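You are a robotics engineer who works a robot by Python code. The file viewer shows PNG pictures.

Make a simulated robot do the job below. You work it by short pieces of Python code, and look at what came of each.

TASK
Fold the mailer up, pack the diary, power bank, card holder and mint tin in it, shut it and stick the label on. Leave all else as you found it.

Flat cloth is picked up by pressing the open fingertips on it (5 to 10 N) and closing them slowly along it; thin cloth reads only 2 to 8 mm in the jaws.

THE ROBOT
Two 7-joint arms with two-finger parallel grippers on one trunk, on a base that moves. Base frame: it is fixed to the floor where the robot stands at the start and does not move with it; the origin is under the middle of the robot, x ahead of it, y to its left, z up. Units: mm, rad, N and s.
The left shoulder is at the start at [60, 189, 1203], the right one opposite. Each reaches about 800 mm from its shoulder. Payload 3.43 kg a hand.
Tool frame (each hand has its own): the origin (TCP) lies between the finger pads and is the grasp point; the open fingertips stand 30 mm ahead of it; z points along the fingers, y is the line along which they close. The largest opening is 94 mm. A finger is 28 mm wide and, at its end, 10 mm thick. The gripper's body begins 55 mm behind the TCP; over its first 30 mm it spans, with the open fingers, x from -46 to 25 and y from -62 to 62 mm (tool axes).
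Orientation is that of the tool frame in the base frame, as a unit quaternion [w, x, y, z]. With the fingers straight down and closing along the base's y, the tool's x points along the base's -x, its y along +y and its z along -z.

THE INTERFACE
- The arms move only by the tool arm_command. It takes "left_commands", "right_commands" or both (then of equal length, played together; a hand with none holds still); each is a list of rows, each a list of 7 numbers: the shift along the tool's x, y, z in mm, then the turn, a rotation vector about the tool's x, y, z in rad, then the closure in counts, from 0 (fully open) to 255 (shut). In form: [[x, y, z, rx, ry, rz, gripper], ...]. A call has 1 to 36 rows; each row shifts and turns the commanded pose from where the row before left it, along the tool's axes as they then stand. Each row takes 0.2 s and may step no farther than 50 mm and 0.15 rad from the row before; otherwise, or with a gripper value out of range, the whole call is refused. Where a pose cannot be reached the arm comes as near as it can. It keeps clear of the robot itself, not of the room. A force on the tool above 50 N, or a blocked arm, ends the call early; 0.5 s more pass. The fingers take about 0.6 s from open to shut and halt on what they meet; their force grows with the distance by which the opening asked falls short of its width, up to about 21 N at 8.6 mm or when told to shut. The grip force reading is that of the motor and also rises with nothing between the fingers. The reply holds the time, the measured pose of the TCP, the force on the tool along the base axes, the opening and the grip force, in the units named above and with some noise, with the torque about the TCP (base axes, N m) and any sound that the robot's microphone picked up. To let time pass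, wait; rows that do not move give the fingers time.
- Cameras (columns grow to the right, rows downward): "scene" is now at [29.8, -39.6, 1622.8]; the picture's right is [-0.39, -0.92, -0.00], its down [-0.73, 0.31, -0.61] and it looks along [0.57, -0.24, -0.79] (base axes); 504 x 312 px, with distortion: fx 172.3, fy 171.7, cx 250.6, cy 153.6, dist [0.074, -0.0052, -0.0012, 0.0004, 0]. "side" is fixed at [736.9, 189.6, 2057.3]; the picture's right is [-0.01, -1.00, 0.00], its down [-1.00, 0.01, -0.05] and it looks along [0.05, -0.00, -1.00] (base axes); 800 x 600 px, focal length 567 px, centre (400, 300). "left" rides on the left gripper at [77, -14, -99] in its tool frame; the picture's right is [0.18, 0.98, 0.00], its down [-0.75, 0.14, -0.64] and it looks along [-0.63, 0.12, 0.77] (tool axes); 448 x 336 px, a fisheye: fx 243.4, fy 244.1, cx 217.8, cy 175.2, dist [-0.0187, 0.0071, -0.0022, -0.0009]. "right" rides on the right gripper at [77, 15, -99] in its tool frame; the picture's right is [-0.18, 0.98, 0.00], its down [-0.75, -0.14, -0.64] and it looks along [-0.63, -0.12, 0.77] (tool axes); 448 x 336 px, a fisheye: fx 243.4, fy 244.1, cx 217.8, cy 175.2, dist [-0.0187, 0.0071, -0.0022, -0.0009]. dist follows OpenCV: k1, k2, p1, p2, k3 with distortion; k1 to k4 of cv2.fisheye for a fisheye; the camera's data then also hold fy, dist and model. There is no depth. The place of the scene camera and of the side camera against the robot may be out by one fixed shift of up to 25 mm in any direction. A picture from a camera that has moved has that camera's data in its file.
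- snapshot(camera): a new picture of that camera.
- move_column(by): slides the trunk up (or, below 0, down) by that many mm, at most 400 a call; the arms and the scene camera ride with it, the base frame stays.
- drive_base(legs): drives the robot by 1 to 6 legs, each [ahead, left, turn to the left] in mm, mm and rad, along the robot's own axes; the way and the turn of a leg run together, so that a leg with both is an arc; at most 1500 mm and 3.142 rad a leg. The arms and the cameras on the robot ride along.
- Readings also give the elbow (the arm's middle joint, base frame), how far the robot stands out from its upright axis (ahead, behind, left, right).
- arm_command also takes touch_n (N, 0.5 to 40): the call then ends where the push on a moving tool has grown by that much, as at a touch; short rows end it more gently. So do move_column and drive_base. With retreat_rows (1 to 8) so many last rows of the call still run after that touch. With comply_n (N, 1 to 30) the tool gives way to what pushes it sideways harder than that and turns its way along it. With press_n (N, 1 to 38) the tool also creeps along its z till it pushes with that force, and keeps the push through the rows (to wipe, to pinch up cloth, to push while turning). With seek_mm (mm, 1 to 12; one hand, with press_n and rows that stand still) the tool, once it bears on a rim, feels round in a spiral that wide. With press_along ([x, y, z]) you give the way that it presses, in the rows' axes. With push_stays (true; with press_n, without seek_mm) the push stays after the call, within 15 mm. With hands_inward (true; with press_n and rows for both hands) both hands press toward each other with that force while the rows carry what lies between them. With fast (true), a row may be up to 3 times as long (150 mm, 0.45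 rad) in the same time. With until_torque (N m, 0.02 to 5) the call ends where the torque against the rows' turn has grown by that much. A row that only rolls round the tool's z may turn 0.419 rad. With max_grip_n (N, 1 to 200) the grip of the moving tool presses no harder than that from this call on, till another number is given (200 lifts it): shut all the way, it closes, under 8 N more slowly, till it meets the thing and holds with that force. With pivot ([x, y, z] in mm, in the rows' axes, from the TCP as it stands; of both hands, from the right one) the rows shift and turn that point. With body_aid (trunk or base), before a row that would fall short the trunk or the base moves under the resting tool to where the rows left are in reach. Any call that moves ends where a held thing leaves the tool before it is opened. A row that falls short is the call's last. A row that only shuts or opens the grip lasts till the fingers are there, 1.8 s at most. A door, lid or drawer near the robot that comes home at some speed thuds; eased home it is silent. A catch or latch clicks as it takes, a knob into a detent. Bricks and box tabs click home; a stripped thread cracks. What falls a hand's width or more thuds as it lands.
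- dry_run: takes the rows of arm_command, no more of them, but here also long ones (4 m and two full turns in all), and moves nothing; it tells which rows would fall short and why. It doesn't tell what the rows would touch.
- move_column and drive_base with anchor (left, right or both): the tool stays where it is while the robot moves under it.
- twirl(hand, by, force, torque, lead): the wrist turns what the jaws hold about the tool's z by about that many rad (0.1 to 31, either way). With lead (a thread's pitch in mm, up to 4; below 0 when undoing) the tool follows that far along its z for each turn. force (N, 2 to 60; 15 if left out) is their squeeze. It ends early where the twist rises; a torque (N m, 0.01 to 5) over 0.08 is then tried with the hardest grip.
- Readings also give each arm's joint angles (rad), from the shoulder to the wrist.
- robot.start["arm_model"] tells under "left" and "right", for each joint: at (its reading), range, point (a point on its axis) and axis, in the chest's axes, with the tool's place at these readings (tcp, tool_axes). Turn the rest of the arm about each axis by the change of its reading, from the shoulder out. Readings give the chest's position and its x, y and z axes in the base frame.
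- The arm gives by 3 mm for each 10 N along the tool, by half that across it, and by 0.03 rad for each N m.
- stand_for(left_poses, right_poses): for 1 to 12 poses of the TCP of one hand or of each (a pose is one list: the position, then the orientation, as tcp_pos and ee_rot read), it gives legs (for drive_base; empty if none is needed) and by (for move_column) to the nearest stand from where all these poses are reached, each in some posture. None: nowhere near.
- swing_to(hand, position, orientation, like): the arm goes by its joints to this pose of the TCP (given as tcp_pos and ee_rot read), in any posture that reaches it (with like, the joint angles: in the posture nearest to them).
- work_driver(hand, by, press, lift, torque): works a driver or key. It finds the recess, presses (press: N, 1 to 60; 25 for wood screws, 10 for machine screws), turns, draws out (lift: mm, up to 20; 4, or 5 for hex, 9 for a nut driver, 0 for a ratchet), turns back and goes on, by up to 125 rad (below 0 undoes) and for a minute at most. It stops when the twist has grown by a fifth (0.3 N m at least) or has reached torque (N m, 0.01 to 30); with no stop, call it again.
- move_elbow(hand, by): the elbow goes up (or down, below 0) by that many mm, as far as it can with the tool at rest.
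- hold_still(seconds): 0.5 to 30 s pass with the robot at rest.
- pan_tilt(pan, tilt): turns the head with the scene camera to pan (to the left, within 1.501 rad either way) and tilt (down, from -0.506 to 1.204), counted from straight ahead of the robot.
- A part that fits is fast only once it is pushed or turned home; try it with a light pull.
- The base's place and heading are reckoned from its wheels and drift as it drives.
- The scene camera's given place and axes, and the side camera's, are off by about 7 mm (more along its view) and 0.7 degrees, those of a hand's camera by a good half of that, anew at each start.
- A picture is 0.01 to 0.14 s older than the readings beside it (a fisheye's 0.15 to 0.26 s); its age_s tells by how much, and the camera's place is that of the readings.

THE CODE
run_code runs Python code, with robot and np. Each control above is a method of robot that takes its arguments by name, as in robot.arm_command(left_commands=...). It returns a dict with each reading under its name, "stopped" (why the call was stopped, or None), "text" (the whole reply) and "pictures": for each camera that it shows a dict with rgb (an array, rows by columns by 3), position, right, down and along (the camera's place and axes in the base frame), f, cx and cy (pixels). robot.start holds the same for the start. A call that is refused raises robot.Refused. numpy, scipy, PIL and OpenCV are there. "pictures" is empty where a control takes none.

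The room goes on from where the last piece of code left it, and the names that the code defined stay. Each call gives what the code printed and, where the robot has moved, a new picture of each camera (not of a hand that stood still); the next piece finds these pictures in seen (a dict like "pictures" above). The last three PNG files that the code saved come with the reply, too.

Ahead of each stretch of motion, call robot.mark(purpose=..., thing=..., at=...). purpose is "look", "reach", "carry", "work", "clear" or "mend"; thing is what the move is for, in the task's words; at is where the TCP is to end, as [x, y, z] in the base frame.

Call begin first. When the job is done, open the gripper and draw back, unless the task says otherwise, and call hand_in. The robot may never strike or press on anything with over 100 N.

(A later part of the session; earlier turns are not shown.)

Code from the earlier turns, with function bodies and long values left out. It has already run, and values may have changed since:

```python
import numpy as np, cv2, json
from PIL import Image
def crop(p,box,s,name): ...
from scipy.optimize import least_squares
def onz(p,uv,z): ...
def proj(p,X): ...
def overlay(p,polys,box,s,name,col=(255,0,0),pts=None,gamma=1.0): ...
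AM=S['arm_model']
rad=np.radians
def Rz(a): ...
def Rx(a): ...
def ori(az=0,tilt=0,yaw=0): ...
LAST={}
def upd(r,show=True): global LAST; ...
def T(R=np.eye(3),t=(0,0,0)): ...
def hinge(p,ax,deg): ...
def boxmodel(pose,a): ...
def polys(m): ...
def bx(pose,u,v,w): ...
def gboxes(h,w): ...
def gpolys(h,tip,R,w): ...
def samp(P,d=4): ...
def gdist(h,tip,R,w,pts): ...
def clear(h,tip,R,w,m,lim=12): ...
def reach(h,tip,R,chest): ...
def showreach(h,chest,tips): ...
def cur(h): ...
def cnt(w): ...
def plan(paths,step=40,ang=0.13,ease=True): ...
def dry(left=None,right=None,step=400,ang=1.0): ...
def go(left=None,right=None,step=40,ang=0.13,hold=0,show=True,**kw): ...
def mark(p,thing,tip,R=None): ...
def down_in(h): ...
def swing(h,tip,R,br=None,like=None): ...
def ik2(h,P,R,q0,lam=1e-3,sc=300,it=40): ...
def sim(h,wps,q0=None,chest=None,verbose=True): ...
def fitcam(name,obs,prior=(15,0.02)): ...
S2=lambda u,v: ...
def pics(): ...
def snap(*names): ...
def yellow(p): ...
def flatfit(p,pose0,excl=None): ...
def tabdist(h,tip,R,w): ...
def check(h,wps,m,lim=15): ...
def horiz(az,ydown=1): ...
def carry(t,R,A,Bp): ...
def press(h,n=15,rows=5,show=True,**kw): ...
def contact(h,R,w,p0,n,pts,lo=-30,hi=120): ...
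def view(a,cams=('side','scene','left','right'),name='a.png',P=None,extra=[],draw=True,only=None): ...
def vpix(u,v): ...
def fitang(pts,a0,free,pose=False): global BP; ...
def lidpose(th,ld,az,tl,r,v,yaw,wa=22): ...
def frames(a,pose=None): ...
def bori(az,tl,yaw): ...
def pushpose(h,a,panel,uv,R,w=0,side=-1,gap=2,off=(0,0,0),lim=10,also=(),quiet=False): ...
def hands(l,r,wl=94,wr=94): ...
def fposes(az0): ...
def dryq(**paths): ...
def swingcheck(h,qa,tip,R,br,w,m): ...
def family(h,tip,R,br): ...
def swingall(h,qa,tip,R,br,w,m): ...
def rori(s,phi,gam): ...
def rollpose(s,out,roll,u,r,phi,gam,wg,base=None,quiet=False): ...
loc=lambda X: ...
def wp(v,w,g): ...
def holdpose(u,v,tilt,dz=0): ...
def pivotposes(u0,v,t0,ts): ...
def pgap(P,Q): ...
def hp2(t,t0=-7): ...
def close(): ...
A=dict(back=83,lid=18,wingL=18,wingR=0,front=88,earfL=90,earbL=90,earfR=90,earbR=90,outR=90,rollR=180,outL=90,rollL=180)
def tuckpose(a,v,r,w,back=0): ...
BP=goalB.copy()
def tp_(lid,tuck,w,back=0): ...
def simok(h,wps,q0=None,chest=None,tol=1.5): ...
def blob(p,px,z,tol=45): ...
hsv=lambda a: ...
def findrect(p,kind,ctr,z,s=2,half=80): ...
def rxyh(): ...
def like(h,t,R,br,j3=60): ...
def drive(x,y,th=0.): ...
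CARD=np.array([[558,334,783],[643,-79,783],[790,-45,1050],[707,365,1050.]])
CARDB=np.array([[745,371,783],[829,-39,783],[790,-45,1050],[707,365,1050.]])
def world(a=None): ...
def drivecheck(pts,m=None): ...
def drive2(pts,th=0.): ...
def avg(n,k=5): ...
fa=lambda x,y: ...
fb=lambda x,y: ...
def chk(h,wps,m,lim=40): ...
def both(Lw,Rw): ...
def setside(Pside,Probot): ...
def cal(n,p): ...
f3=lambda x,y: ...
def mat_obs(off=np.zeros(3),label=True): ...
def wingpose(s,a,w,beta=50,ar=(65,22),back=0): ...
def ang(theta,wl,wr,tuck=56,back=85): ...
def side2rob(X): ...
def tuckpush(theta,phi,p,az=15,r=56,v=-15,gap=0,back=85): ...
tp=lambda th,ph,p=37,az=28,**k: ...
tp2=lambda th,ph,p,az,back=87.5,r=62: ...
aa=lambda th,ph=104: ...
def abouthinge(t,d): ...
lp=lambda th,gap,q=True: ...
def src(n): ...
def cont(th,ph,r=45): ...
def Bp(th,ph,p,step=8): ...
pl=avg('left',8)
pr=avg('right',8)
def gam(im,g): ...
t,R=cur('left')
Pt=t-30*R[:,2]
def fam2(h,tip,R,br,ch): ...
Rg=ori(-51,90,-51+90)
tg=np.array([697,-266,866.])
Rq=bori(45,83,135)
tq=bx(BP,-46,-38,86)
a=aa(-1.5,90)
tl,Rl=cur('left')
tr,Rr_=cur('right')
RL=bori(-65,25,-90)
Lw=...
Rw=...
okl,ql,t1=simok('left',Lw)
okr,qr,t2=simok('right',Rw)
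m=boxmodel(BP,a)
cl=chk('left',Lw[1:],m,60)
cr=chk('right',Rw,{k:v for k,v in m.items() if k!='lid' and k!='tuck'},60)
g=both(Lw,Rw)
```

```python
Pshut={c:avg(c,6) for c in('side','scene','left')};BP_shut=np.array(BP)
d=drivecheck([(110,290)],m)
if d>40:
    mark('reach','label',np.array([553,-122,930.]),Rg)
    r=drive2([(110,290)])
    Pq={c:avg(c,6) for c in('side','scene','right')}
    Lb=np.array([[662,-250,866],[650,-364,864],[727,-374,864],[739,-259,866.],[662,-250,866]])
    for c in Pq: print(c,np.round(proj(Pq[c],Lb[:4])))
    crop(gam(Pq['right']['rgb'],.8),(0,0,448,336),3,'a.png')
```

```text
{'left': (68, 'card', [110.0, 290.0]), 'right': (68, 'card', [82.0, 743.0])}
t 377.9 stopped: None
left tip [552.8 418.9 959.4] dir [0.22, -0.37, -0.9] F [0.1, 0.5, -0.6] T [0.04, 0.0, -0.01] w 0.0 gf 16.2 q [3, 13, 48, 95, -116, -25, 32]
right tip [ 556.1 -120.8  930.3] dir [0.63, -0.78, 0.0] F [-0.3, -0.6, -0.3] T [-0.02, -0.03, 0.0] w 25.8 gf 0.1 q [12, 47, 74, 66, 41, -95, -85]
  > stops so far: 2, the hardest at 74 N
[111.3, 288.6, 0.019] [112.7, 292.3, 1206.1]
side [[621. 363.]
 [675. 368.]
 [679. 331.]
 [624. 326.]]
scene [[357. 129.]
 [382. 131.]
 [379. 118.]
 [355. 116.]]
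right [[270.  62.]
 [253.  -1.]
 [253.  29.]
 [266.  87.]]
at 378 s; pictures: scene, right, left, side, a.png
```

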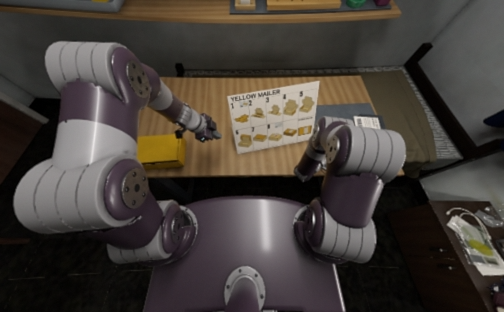

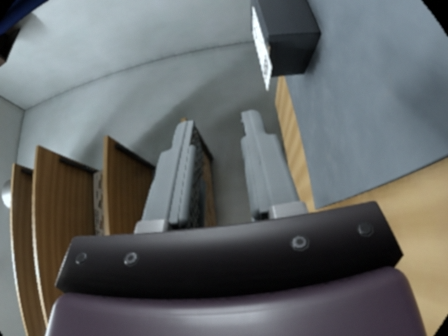

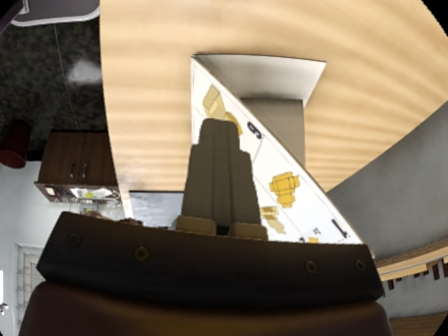

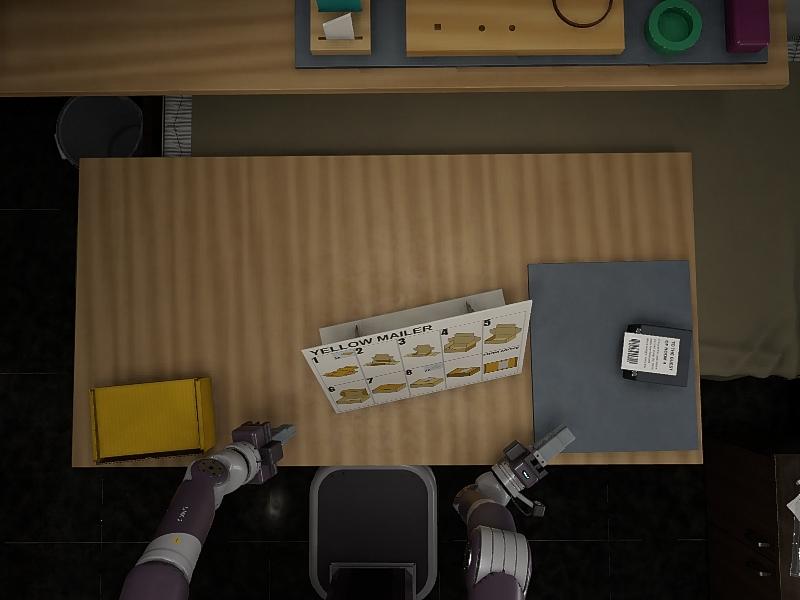

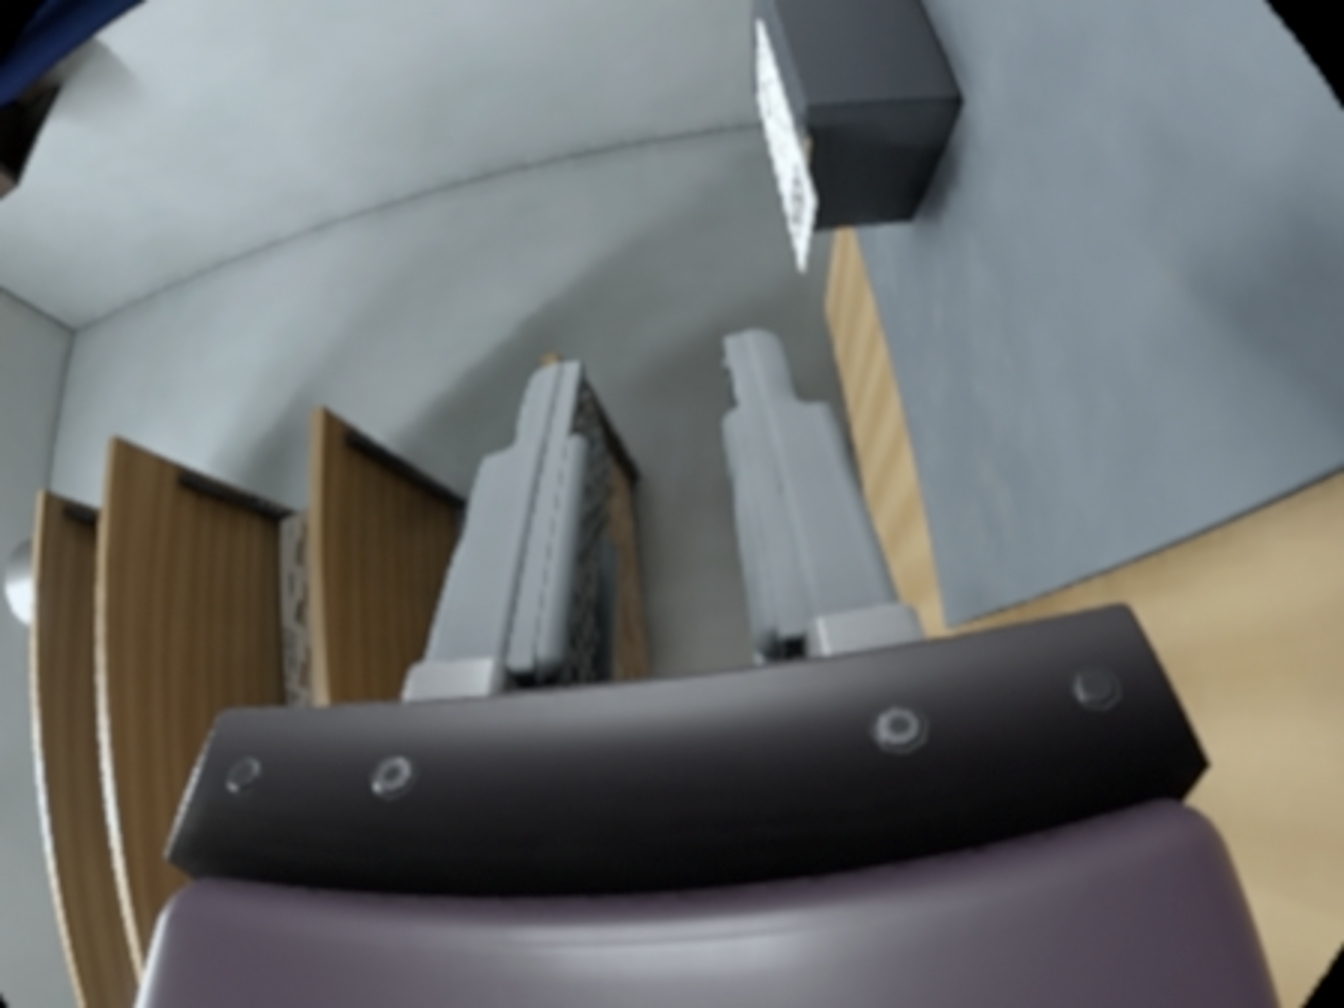

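```python
def ov(p,lines,box,s,name=None,g=1): return overlay(p,lines,box,s+1e-6,name,gamma=g)
t,R=cur('right');GP=gpolys('right',t,R,25.8)
i1=ov(Pq['right'],[],(235,0,335,100),8,g=.8);i2=ov(Pq['scene'],[],(345,105,395,140),16,g=1)
i3=ov(Pq['side'],GP[-4:],(500,400,600,500),8,g=.7)
Image.fromarray(np.hstack([i1[:800,:800],np.pad(i2,((0,800-i2.shape[0]),(0,0),(0,0)))])).save('a.png');Image.fromarray(i3).save('b.png');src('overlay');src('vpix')
```

```text
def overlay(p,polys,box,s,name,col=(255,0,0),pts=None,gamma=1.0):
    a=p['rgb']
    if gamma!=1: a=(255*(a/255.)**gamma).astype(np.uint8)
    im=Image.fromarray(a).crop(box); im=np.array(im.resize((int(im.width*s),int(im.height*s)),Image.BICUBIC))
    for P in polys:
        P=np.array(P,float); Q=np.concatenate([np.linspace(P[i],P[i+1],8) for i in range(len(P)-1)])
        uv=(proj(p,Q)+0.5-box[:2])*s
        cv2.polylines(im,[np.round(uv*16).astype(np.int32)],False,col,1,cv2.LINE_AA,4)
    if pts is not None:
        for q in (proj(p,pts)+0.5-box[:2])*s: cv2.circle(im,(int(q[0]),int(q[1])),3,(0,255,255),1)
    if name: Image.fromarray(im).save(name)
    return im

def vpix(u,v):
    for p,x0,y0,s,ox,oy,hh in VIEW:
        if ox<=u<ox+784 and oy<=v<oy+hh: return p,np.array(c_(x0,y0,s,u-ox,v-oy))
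at 378 s; pictures: a.png, b.png
```

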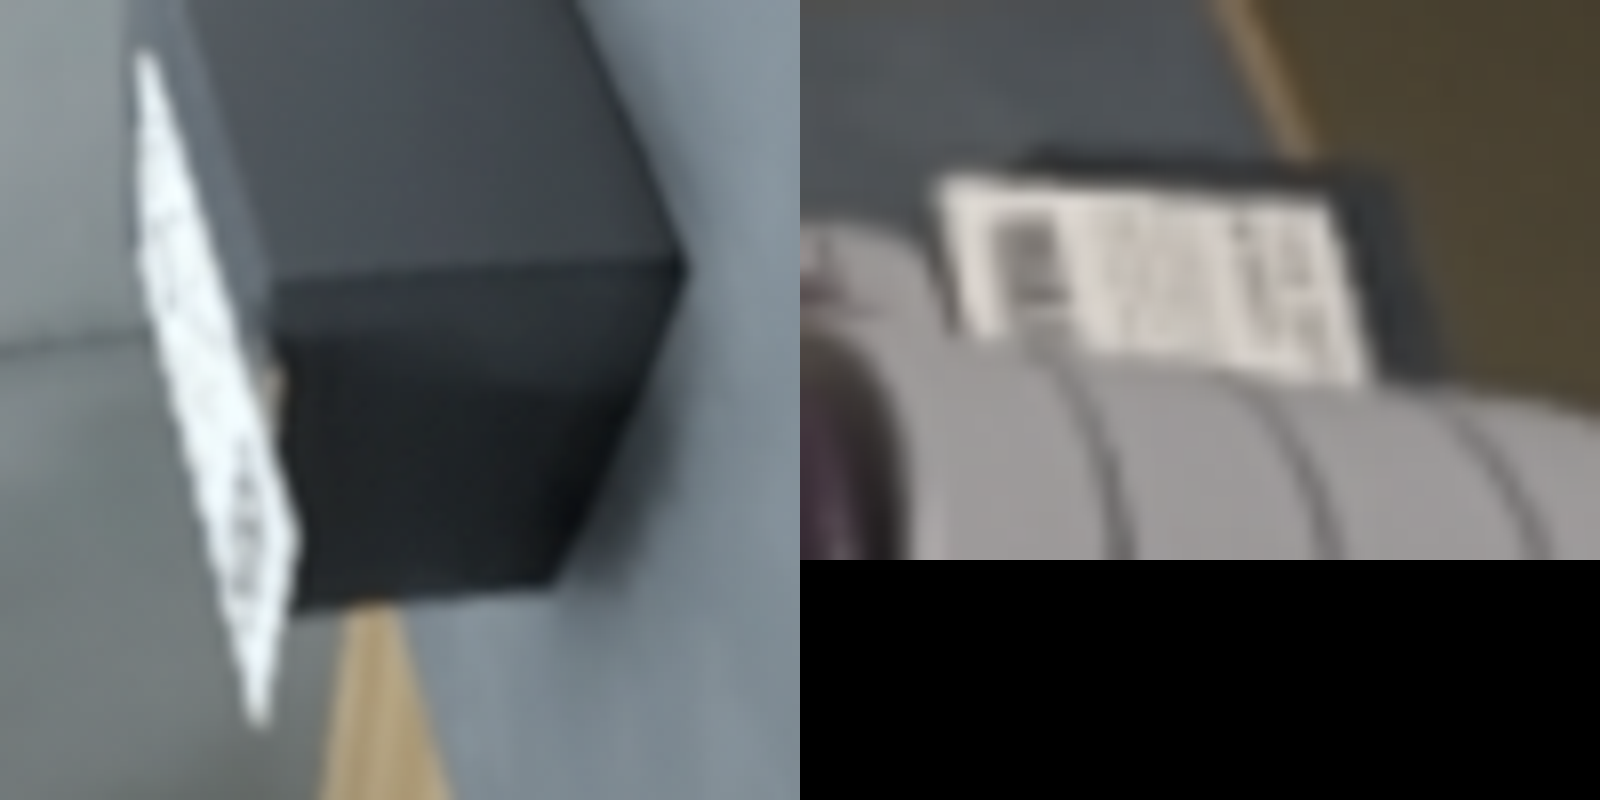

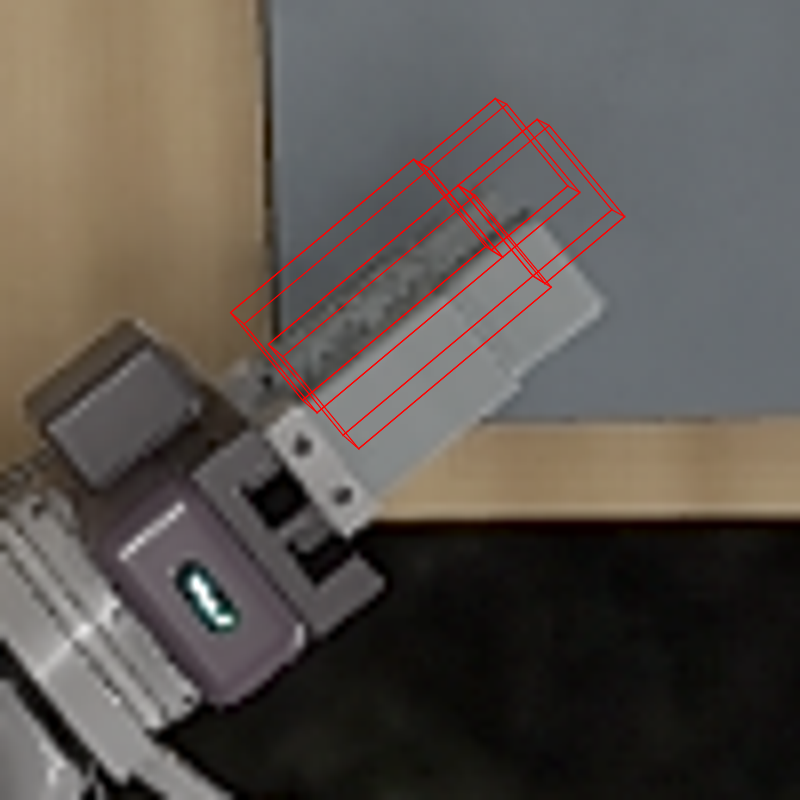

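```python
px=lambda x0,y0,s,u,v:np.array([x0+u/s-.5,y0+v/s-.5])
# corner order: barcode-near, text-near, text-far, barcode-far
Sd=[px(605,310,10,*q) for q in[(161,586),(712,657),(750,290),(200,220)]]
Rt=[px(235,0,8,*q) for q in[(300,540),(143,40),(135,262),(260,737)]]
Sc={2:px(345,105,16,530,205),3:px(345,105,16,138,175)}
t,R=cur('right');fc=[t+R@np.array([x,-23,0]) for x in(13,-13)];fo=[px(500,400,8,609,304),px(500,400,8,533,214)]
offs=[f-onz(Pq['side'],np.array([o]),f[2])[0] for f,o in zip(fc,fo)];print(offs);SO=np.mean(offs,0)
def lab(x):
    c=np.array(x[:3]);e=Rz(x[3])@[1,0,0];f=Rz(x[3])@[0,1,0]  # c: middle of the barcode end, e: into the label
    return np.array([c-f*x[5]/2,c-f*x[5]/2+e*x[4],c+f*x[5]/2+e*x[4],c+f*x[5]/2])
def f(x):
    Q=lab(x);o=np.r_[x[6:8],0];Qs=(Q-t)@Rz(x[8])+t-o
    return np.r_[np.concatenate([(proj(Pq['right'],Q[i])[0]-Rt[i])/1.2 for i in range(4)]),np.concatenate([(proj(Pq['side'],Qs[i])[0]-Sd[i])/.4 for i in range(4)]),
      np.concatenate([(proj(Pq['scene'],Q[i])[0]-Sc[i])/2 for i in Sc]),(x[6:8]-SO[:2])/2,x[8]/1.]
s=least_squares(f,[705,-255,866,-96,116,77,SO[0],SO[1],0]);print(np.round(s.x,1),np.round(s.fun,1));LX=s.x[:6].copy();LB=lab(LX);print(LB)
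print(onz(Pq['right'],np.array([px(235,0,8,690,268),px(235,0,8,552,584)]),789),onz(Pq['side'],np.array([px(605,310,10,180,680),px(605,310,10,231,152)]),789)+SO)
```

```text
[array([21.5, -3.5,  0. ]), array([20.3, -4.9,  0. ])]
[ 712.  -254.1  864.6  -96.6  115.8   76.8   21.1   -2.6    1. ] [-1.4  0.1  0.4 -0.3  1.5  0.7 -0.2 -0.9 -0.3 -0.1  0.2  0.   0.   0.1 -0.2 -0.1  0.5 -0.3  0.6 -0.3  0.1  0.8  1. ]
[[ 673.9 -249.7  864.6]
 [ 660.5 -364.7  864.6]
 [ 736.8 -373.6  864.6]
 [ 750.2 -258.6  864.6]]
[[ 649.9 -283.2  789. ]
 [ 771.1 -299.2  789. ]] [[ 645.8 -286.4  789. ]
 [ 762.5 -300.7  789. ]]
at 378 s; pictures: none, as the robot has not moved
```

```python
def grasp_of(LX,beta=33,d=15.5,lat=5,dz=1.):
    e=Rz(LX[3])@[1,0,0];f=Rz(LX[3])@[0,1,0];az=LX[3]+beta
    return np.array(LX[:3])+d*e+lat*f+[0,0,dz],ori(az,90,az+90)
tg,Rg=grasp_of(LX)
mo={'card':CARD+SO,'cardb':CARDB+SO,'label':LB}
D4=np.array([LB[0][:2]+38*(Rz(LX[3])@[1,0,0])[:2]+k*(Rz(LX[3])@[0,1,0])[:2]+j*(Rz(LX[3])@[1,0,0])[:2] for k,j in[(-21,0),(98,0),(98,108),(-21,108)]])
for i in range(4): mo['disp%d'%i]=np.array([np.r_[D4[i],789],np.r_[D4[(i+1)%4],789],np.r_[D4[(i+1)%4],863],np.r_[D4[i],863]])
mo['mat']=np.array([[470,-90,789],[900,-90,789],[900,-450,789],[470,-450,789.]])
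Rw=[(tg-110*Rg[:,2]+[-12,-6,18],ori(-60,90,30),26,36),(tg-52*Rg[:,2],Rg,24,24)]
ok,q,t_=simok('right',Rw+[(tg,Rg,24)]);print(t_);c=chk('right',Rw,mo,70);print(clear('right',tg,Rg,24,mo,70))
if ok and c>=10:
    mark('reach','label',tg,Rg)
    r=go(right=Rw)
    P2={c:avg(c,6) for c in('side','right')}
    t,R=cur('right')
    ov(P2['right'],[np.r_[LB,LB[:1]],np.c_[np.r_[D4,D4[:1]],[863]*5]],(130,0,370,200),6,'a.png',g=.8)
    ov(P2['side'],[g_-SO for g_ in gpolys('right',t,R,24)[-4:]],(570,310,700,410),10,'b.png',g=.7)
```

```text
[654, -178, 884] [12, 74, 50, 40, 49, -79, -102] miss 0 margin 21 minj6 79
   [692, -224, 866] [16, 92, 32, 27, 52, -71, -112] miss 0 margin 25 minj6 71
   [715, -270, 866] [21, 106, 16, 19, 51, -62, -119] miss 0 margin 17 minj6 62

  right {'mat': (25, 'body', [692, -224, 866]), 'card': (7, 'body2', [692, -224, 866]), 'label': (23, 'tip+', [692, -224, 866]), 'disp0': (58, 'tip+', [692, -224, 866]), 'disp3': (63, 'tip+', [692, -224, 866])}
['card/wrist 15', 'label/tip+ 11', 'disp0/tip+ 15', 'disp1/tip+ 52', 'disp3/tip+ 52', 'mat/body 25']
at 378 s; pictures: none, as the robot has not moved
```

```python
tg,Rg=grasp_of(LX,36,15.2,3)
dv=lambda az:np.array([np.cos(rad(az)),np.sin(rad(az)),0])
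Rw=[(tg-125*dv(-41)+[0,0,22],ori(-56,90,34),26,36),(tg-62*dv(-38),Rg,24,24)]
ok,q,t_=simok('right',Rw+[(tg,Rg,24)]);print(t_);c=chk('right',Rw,mo,70);print(clear('right',tg,Rg,24,mo,70))
if ok and c>=14:
    mark('reach','label',tg,Rg)
    r=go(right=Rw)
    P2={c:avg(c,6) for c in('side','right')}
    t,R=cur('right')
    ov(P2['right'],[np.r_[LB,LB[:1]],np.c_[np.r_[D4,D4[:1]],[863]*5]],(130,0,370,200),6,'a.png',g=.8)
    ov(P2['side'],[g_-SO for g_ in gpolys('right',t,R,24)[-4:]],(570,310,700,410),10,'b.png',g=.7)
```

```text
[619, -188, 888] [17, 67, 58, 47, 39, -83, -95] miss 0 margin 21 minj6 83
   [664, -231, 866] [19, 84, 41, 33, 44, -74, -105] miss 0 margin 31 minj6 74
   [713, -270, 866] [22, 101, 22, 22, 45, -63, -115] miss 0 margin 20 minj6 63

  right {'mat': (25, 'body', [664, -231, 866]), 'card': (38, 'body2', [664, -231, 866]), 'label': (23, 'tip+', [664, -231, 866]), 'disp0': (47, 'tip+', [664, -231, 866]), 'disp3': (47, 'tip+', [664, -231, 866])}
['card/wrist 25', 'label/tip+ 11', 'disp0/tip+ 15', 'disp1/tip+ 55', 'disp3/tip+ 50', 'mat/body 25']
t 379.9 stopped: None
left tip [552.8 419.7 960. ] dir [0.22, -0.37, -0.91] F [-0.3, -0.8, 0.2] T [0.02, 0.0, 0.01] w 0.0 gf 16.9 q [3, 13, 48, 95, -116, -25, 32]
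right tip [ 663.9 -232.7  864.1] dir [0.49, -0.87, -0.01] F [0.5, -0.6, 0.6] T [-0.03, 0.0, 0.01] w 24.0 gf 0.1 q [21, 83, 43, 35, 43, -75, -104]
  > right joints allow a turn about the tool's z of: [4.887, -1.222]
  > stops so far: 2, the hardest at 74 N
at 380 s; pictures: scene, right, side, a.png, b.png
```

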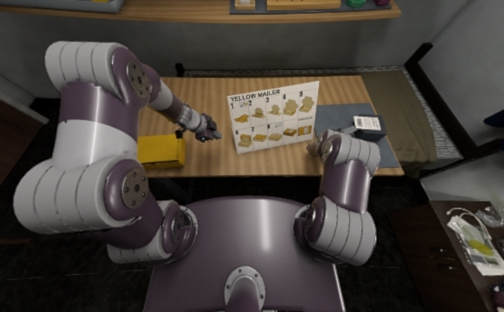

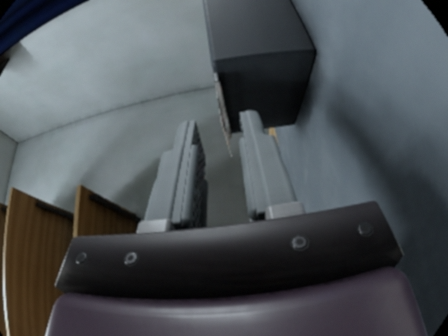

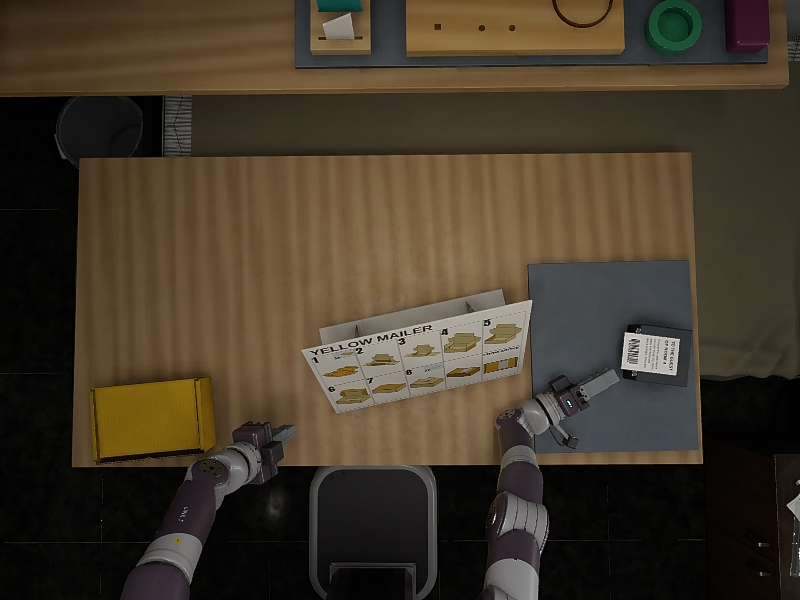

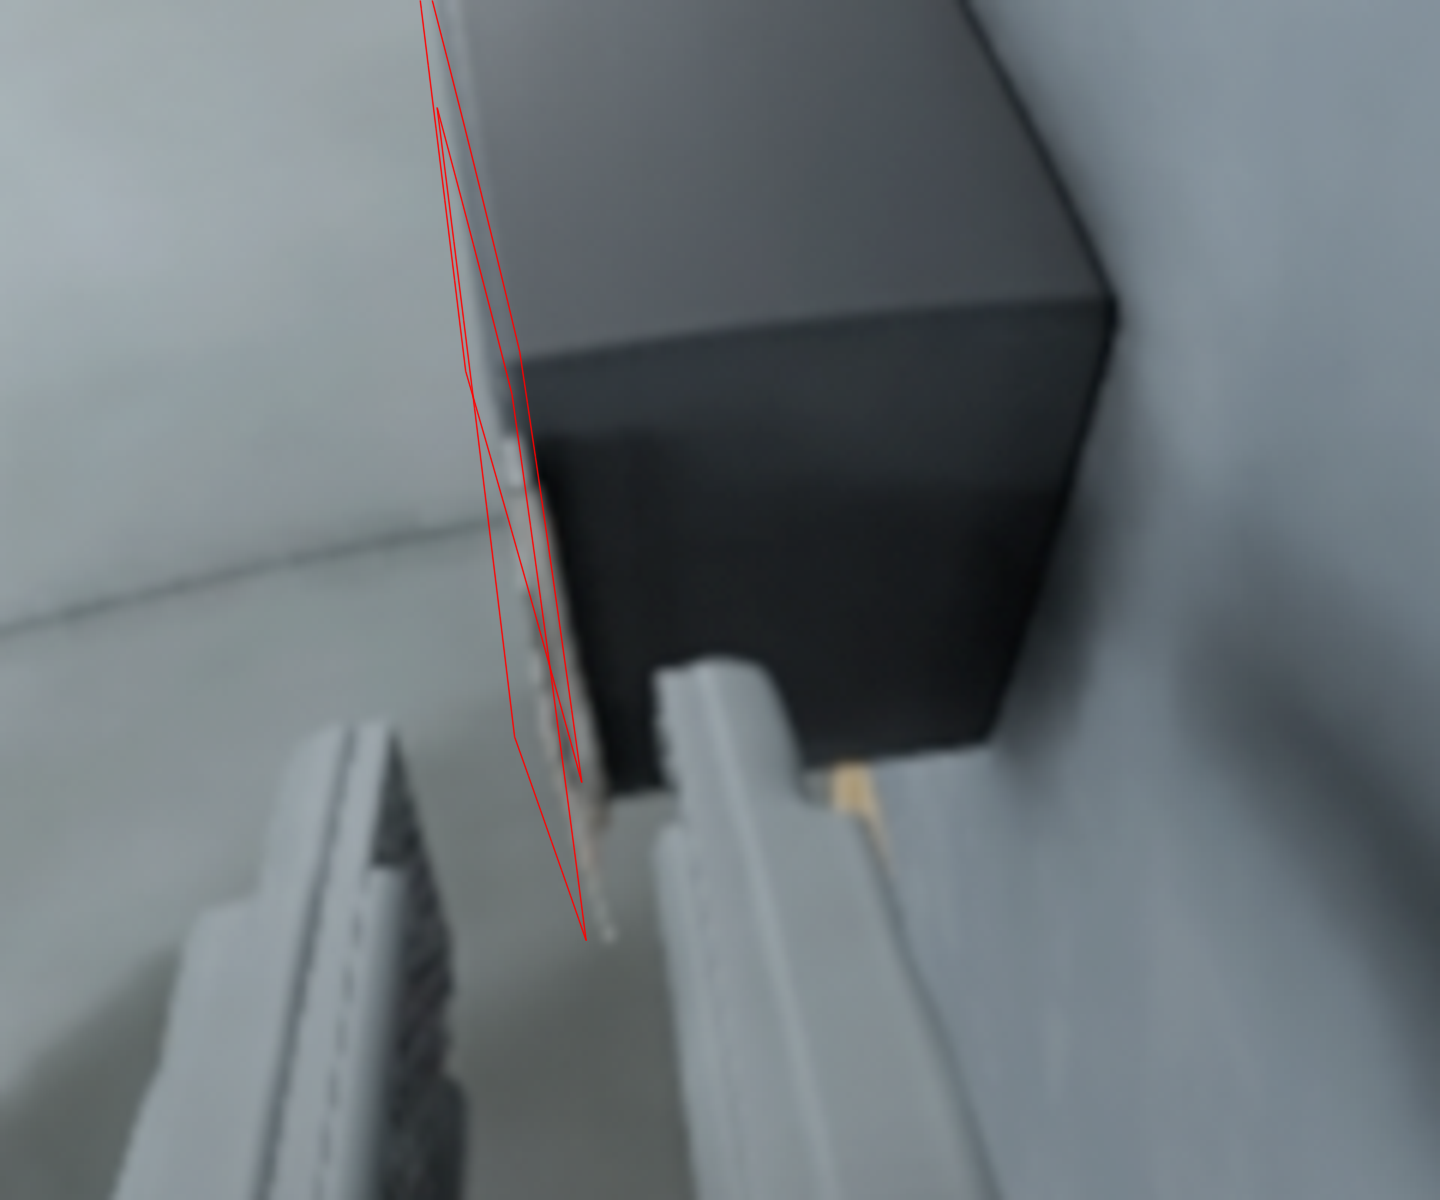

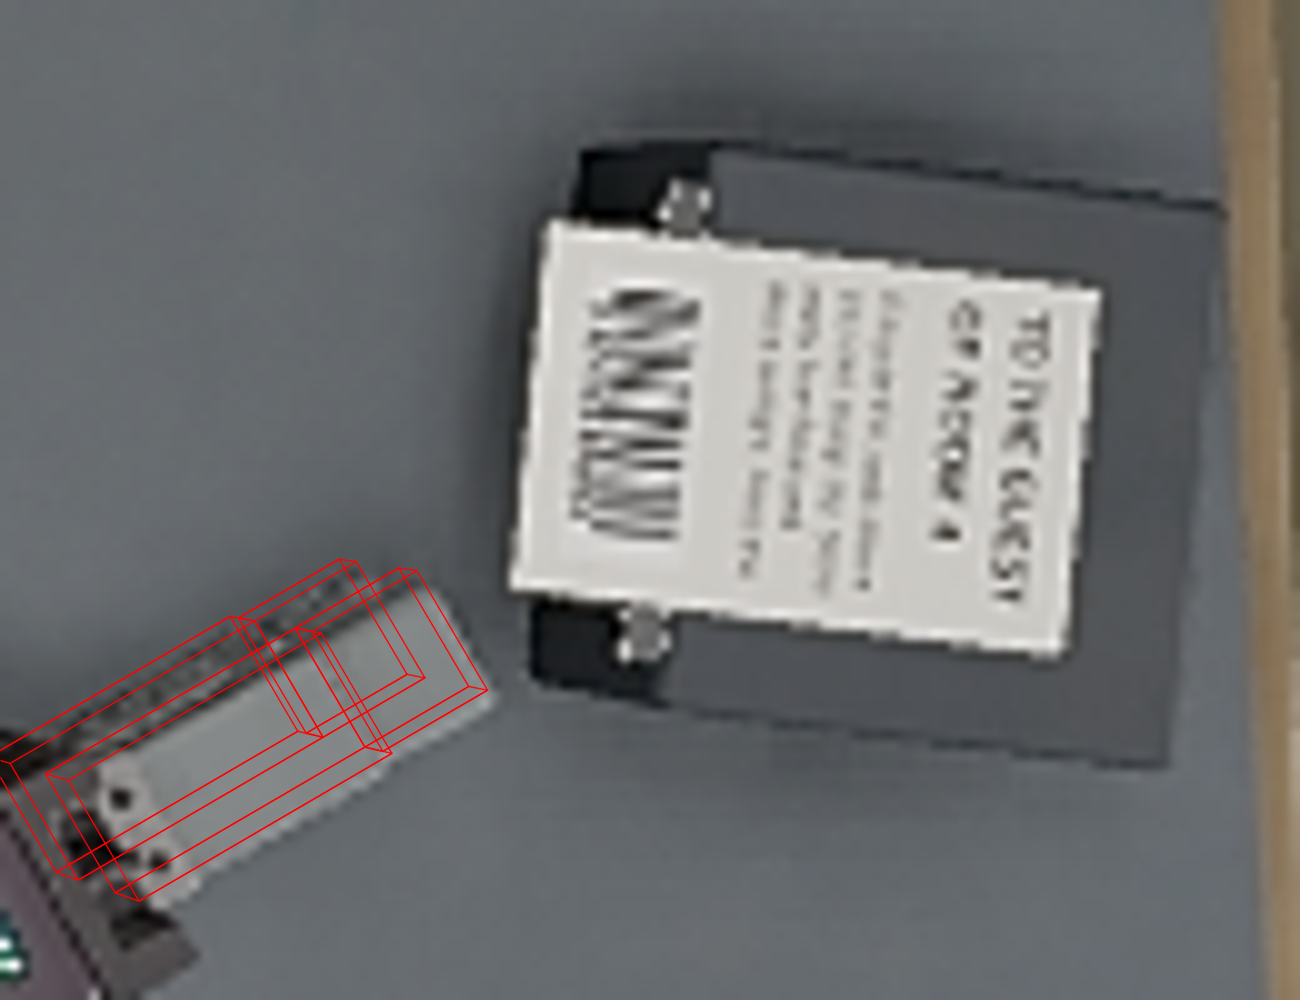

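```python
p=P2['right'];t,R=cur('right');to=lambda X:np.round((proj(p,X)+.5-[130,0])*6).astype(int).tolist()
print('mid tip',to(t+R@[13,0,0]),to(t+R@[13,-12,0]),to(t+R@[13,12,0]),to(t+R@[13,-15,0]),to(t+R@[13,15,0]))
print('pad',to(t+R@[13,-12,-20]),to(t+R@[13,12,-20]))
for dz in(0,-1,-2,-3,-4): print(dz,to(LB[0]+[0,0,dz]),to(LB[3]+[0,0,dz]),to(np.r_[D4[0],864.6+dz]))
print(np.round(R,3),t)
ov(p,[],(200,60,250,170),10,'a.png',g=.8);
```

```text
mid tip [[493, 710]] [[376, 731]] [[613, 691]] [[347, 736]] [[643, 686]]
pad [[355, 835]] [[623, 791]]
0 [[514, 736]] [[586, 940]] [[451, 373]]
-1 [[523, 735]] [[592, 939]] [[460, 372]]
-2 [[531, 734]] [[598, 938]] [[469, 370]]
-3 [[540, 732]] [[604, 937]] [[477, 368]]
-4 [[548, 731]] [[610, 936]] [[486, 367]]
[[-0.9 -0.   0.5]
 [-0.5  0.  -0.9]
 [ 0.  -1.  -0. ]] [ 663.9 -232.7  864.1]
at 380 s; pictures: a.png
```

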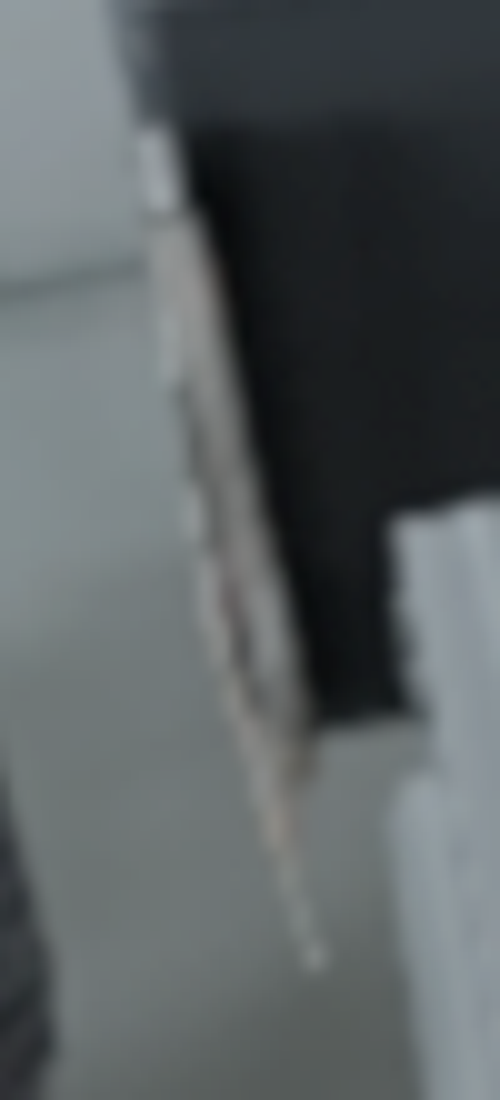

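```python
tg2=tg+[1,1,0];tg2[2]=865.3
Rw=[(tg2-14*dv(-45),Rg,20,20),(tg2,Rg,16,8)]
r=go(right=Rw)
t,R=cur('right');print(t-tg2)
if not r['stopped'] and np.linalg.norm(t-tg2)<3.5 and np.linalg.norm(LAST['right_wrist_force'] if 'right_wrist_force' in LAST else [0])<4:
    P3={c:avg(c,4) for c in('side','right')}
    ov(P3['right'],[],(130,40,370,240),6,'a.png',g=.8)
    ov(P3['side'],[],(570,310,700,410),10,'b.png',g=.7)
print([k for k in LAST if 'right' in k])
```

```text
t 382.2 stopped: None
left tip [552.9 419.6 960. ] dir [0.22, -0.37, -0.91] F [0.2, 0.0, 0.0] T [-0.01, 0.02, 0.0] w 0.0 gf 16.4 q [3, 13, 48, 95, -116, -25, 32]
right tip [ 715.2 -268.1  867.4] dir [0.49, -0.87, 0.01] F [0.2, -1.2, 0.6] T [-0.01, -0.02, -0.03] w 15.9 gf 0.1 q [23, 98, 24, 23, 45, -65, -113]
  > right joints allow a turn about the tool's z of: [5.061, -1.047]
  > stops so far: 2, the hardest at 74 N
[1.  0.5 2.1]
['right_tcp_pos', 'right_ee_rot', 'right_force', 'right_wrist_torque', 'right_gripper_width', 'right_grip_force', 'right_joint angles', 'right_elbow', "right joints allow a turn about the tool's z of", 'stopped in row 9 (right hand)', 'right_mean force', 'right_still pressing with', 'stopped in row 4 (right hand)', 'stopped in row 5 (right hand)']
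at 382 s; pictures: scene, right, side, a.png, b.png
```

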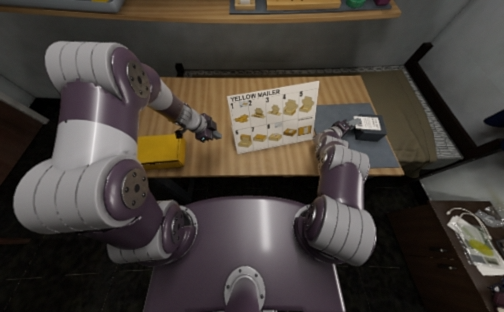

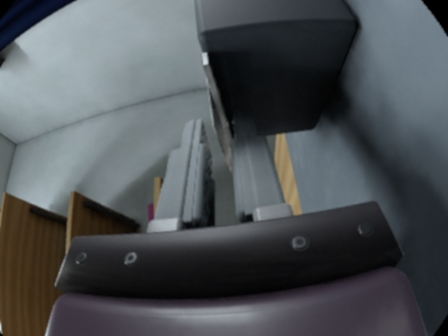

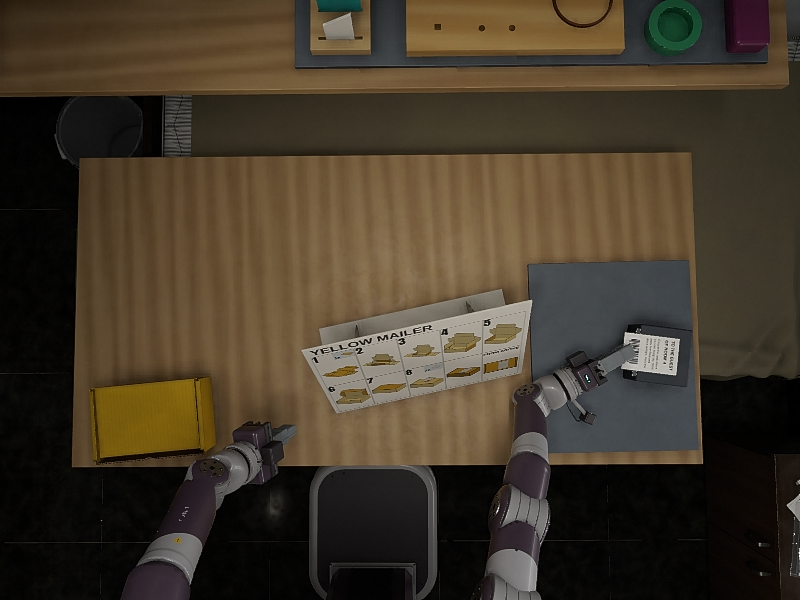

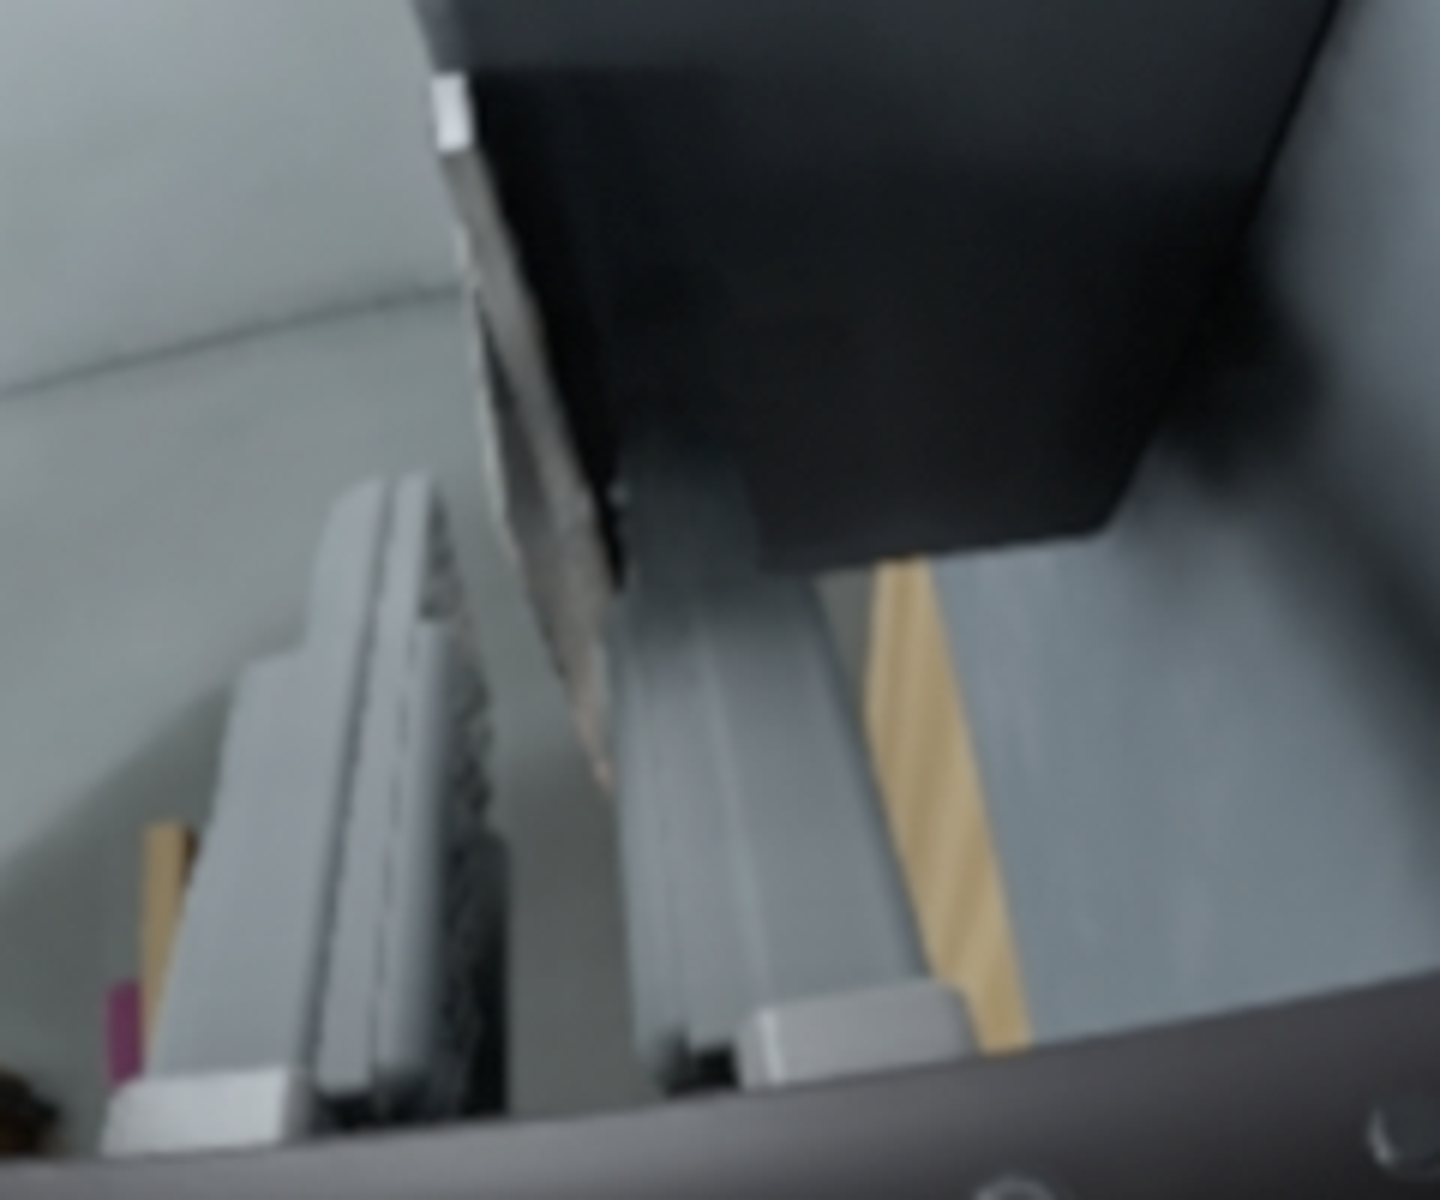

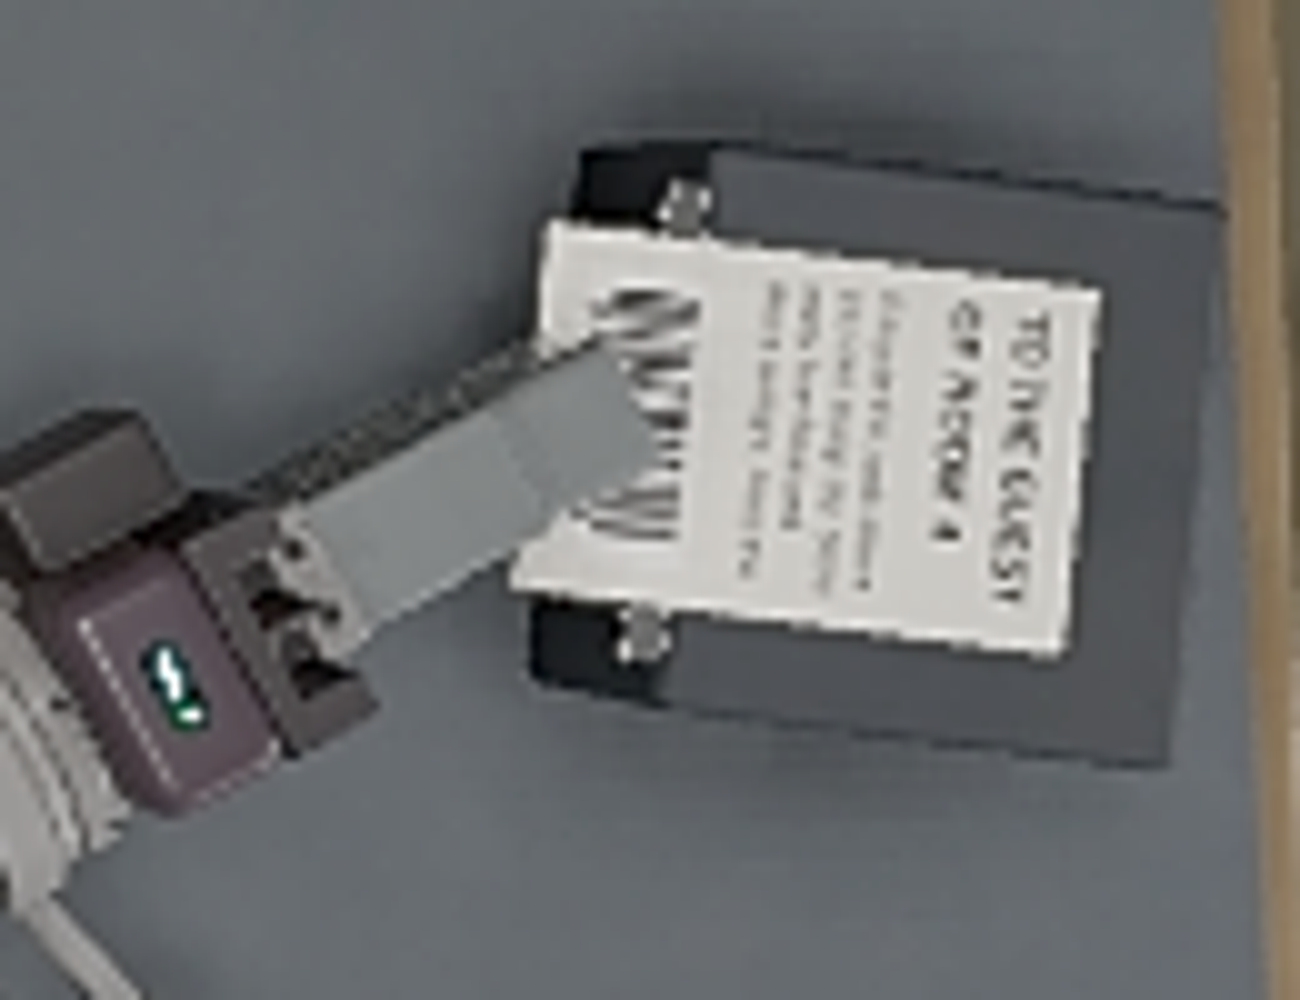

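```python
t,R=cur('right')
r=go(right=[(t+[0,0,-2.3],R,10,3),(t+[0,0,-2.3],R,0,3)],hold=4)
print(LAST['right_mean force'])
P3={c:avg(c,4) for c in('side','right')}
ov(P3['right'],[],(130,0,370,200),6,'a.png',g=.7)
ov(P3['side'],[],(570,310,700,410),10,'b.png',g=.7);
```

```text
t 383.5 stopped: None
left tip [552.8 419.7 960. ] dir [0.22, -0.37, -0.91] F [-0.3, -0.2, -0.6] T [0.0, 0.03, -0.04] w 0.0 gf 16.4 q [3, 13, 48, 95, -116, -25, 32]
right tip [ 714.3 -268.8  864.2] dir [0.49, -0.87, 0.01] F [-0.9, -1.6, 2.9] T [0.02, 0.12, 0.32] w 0.4 gf 20.5 q [23, 99, 23, 23, 45, -64, -114]
  > right joints allow a turn about the tool's z of: [5.061, -1.047]
  > stops so far: 2, the hardest at 74 N
[-0.55, -0.21, 2.04]
at 384 s; pictures: scene, right, side, a.png, b.png
```

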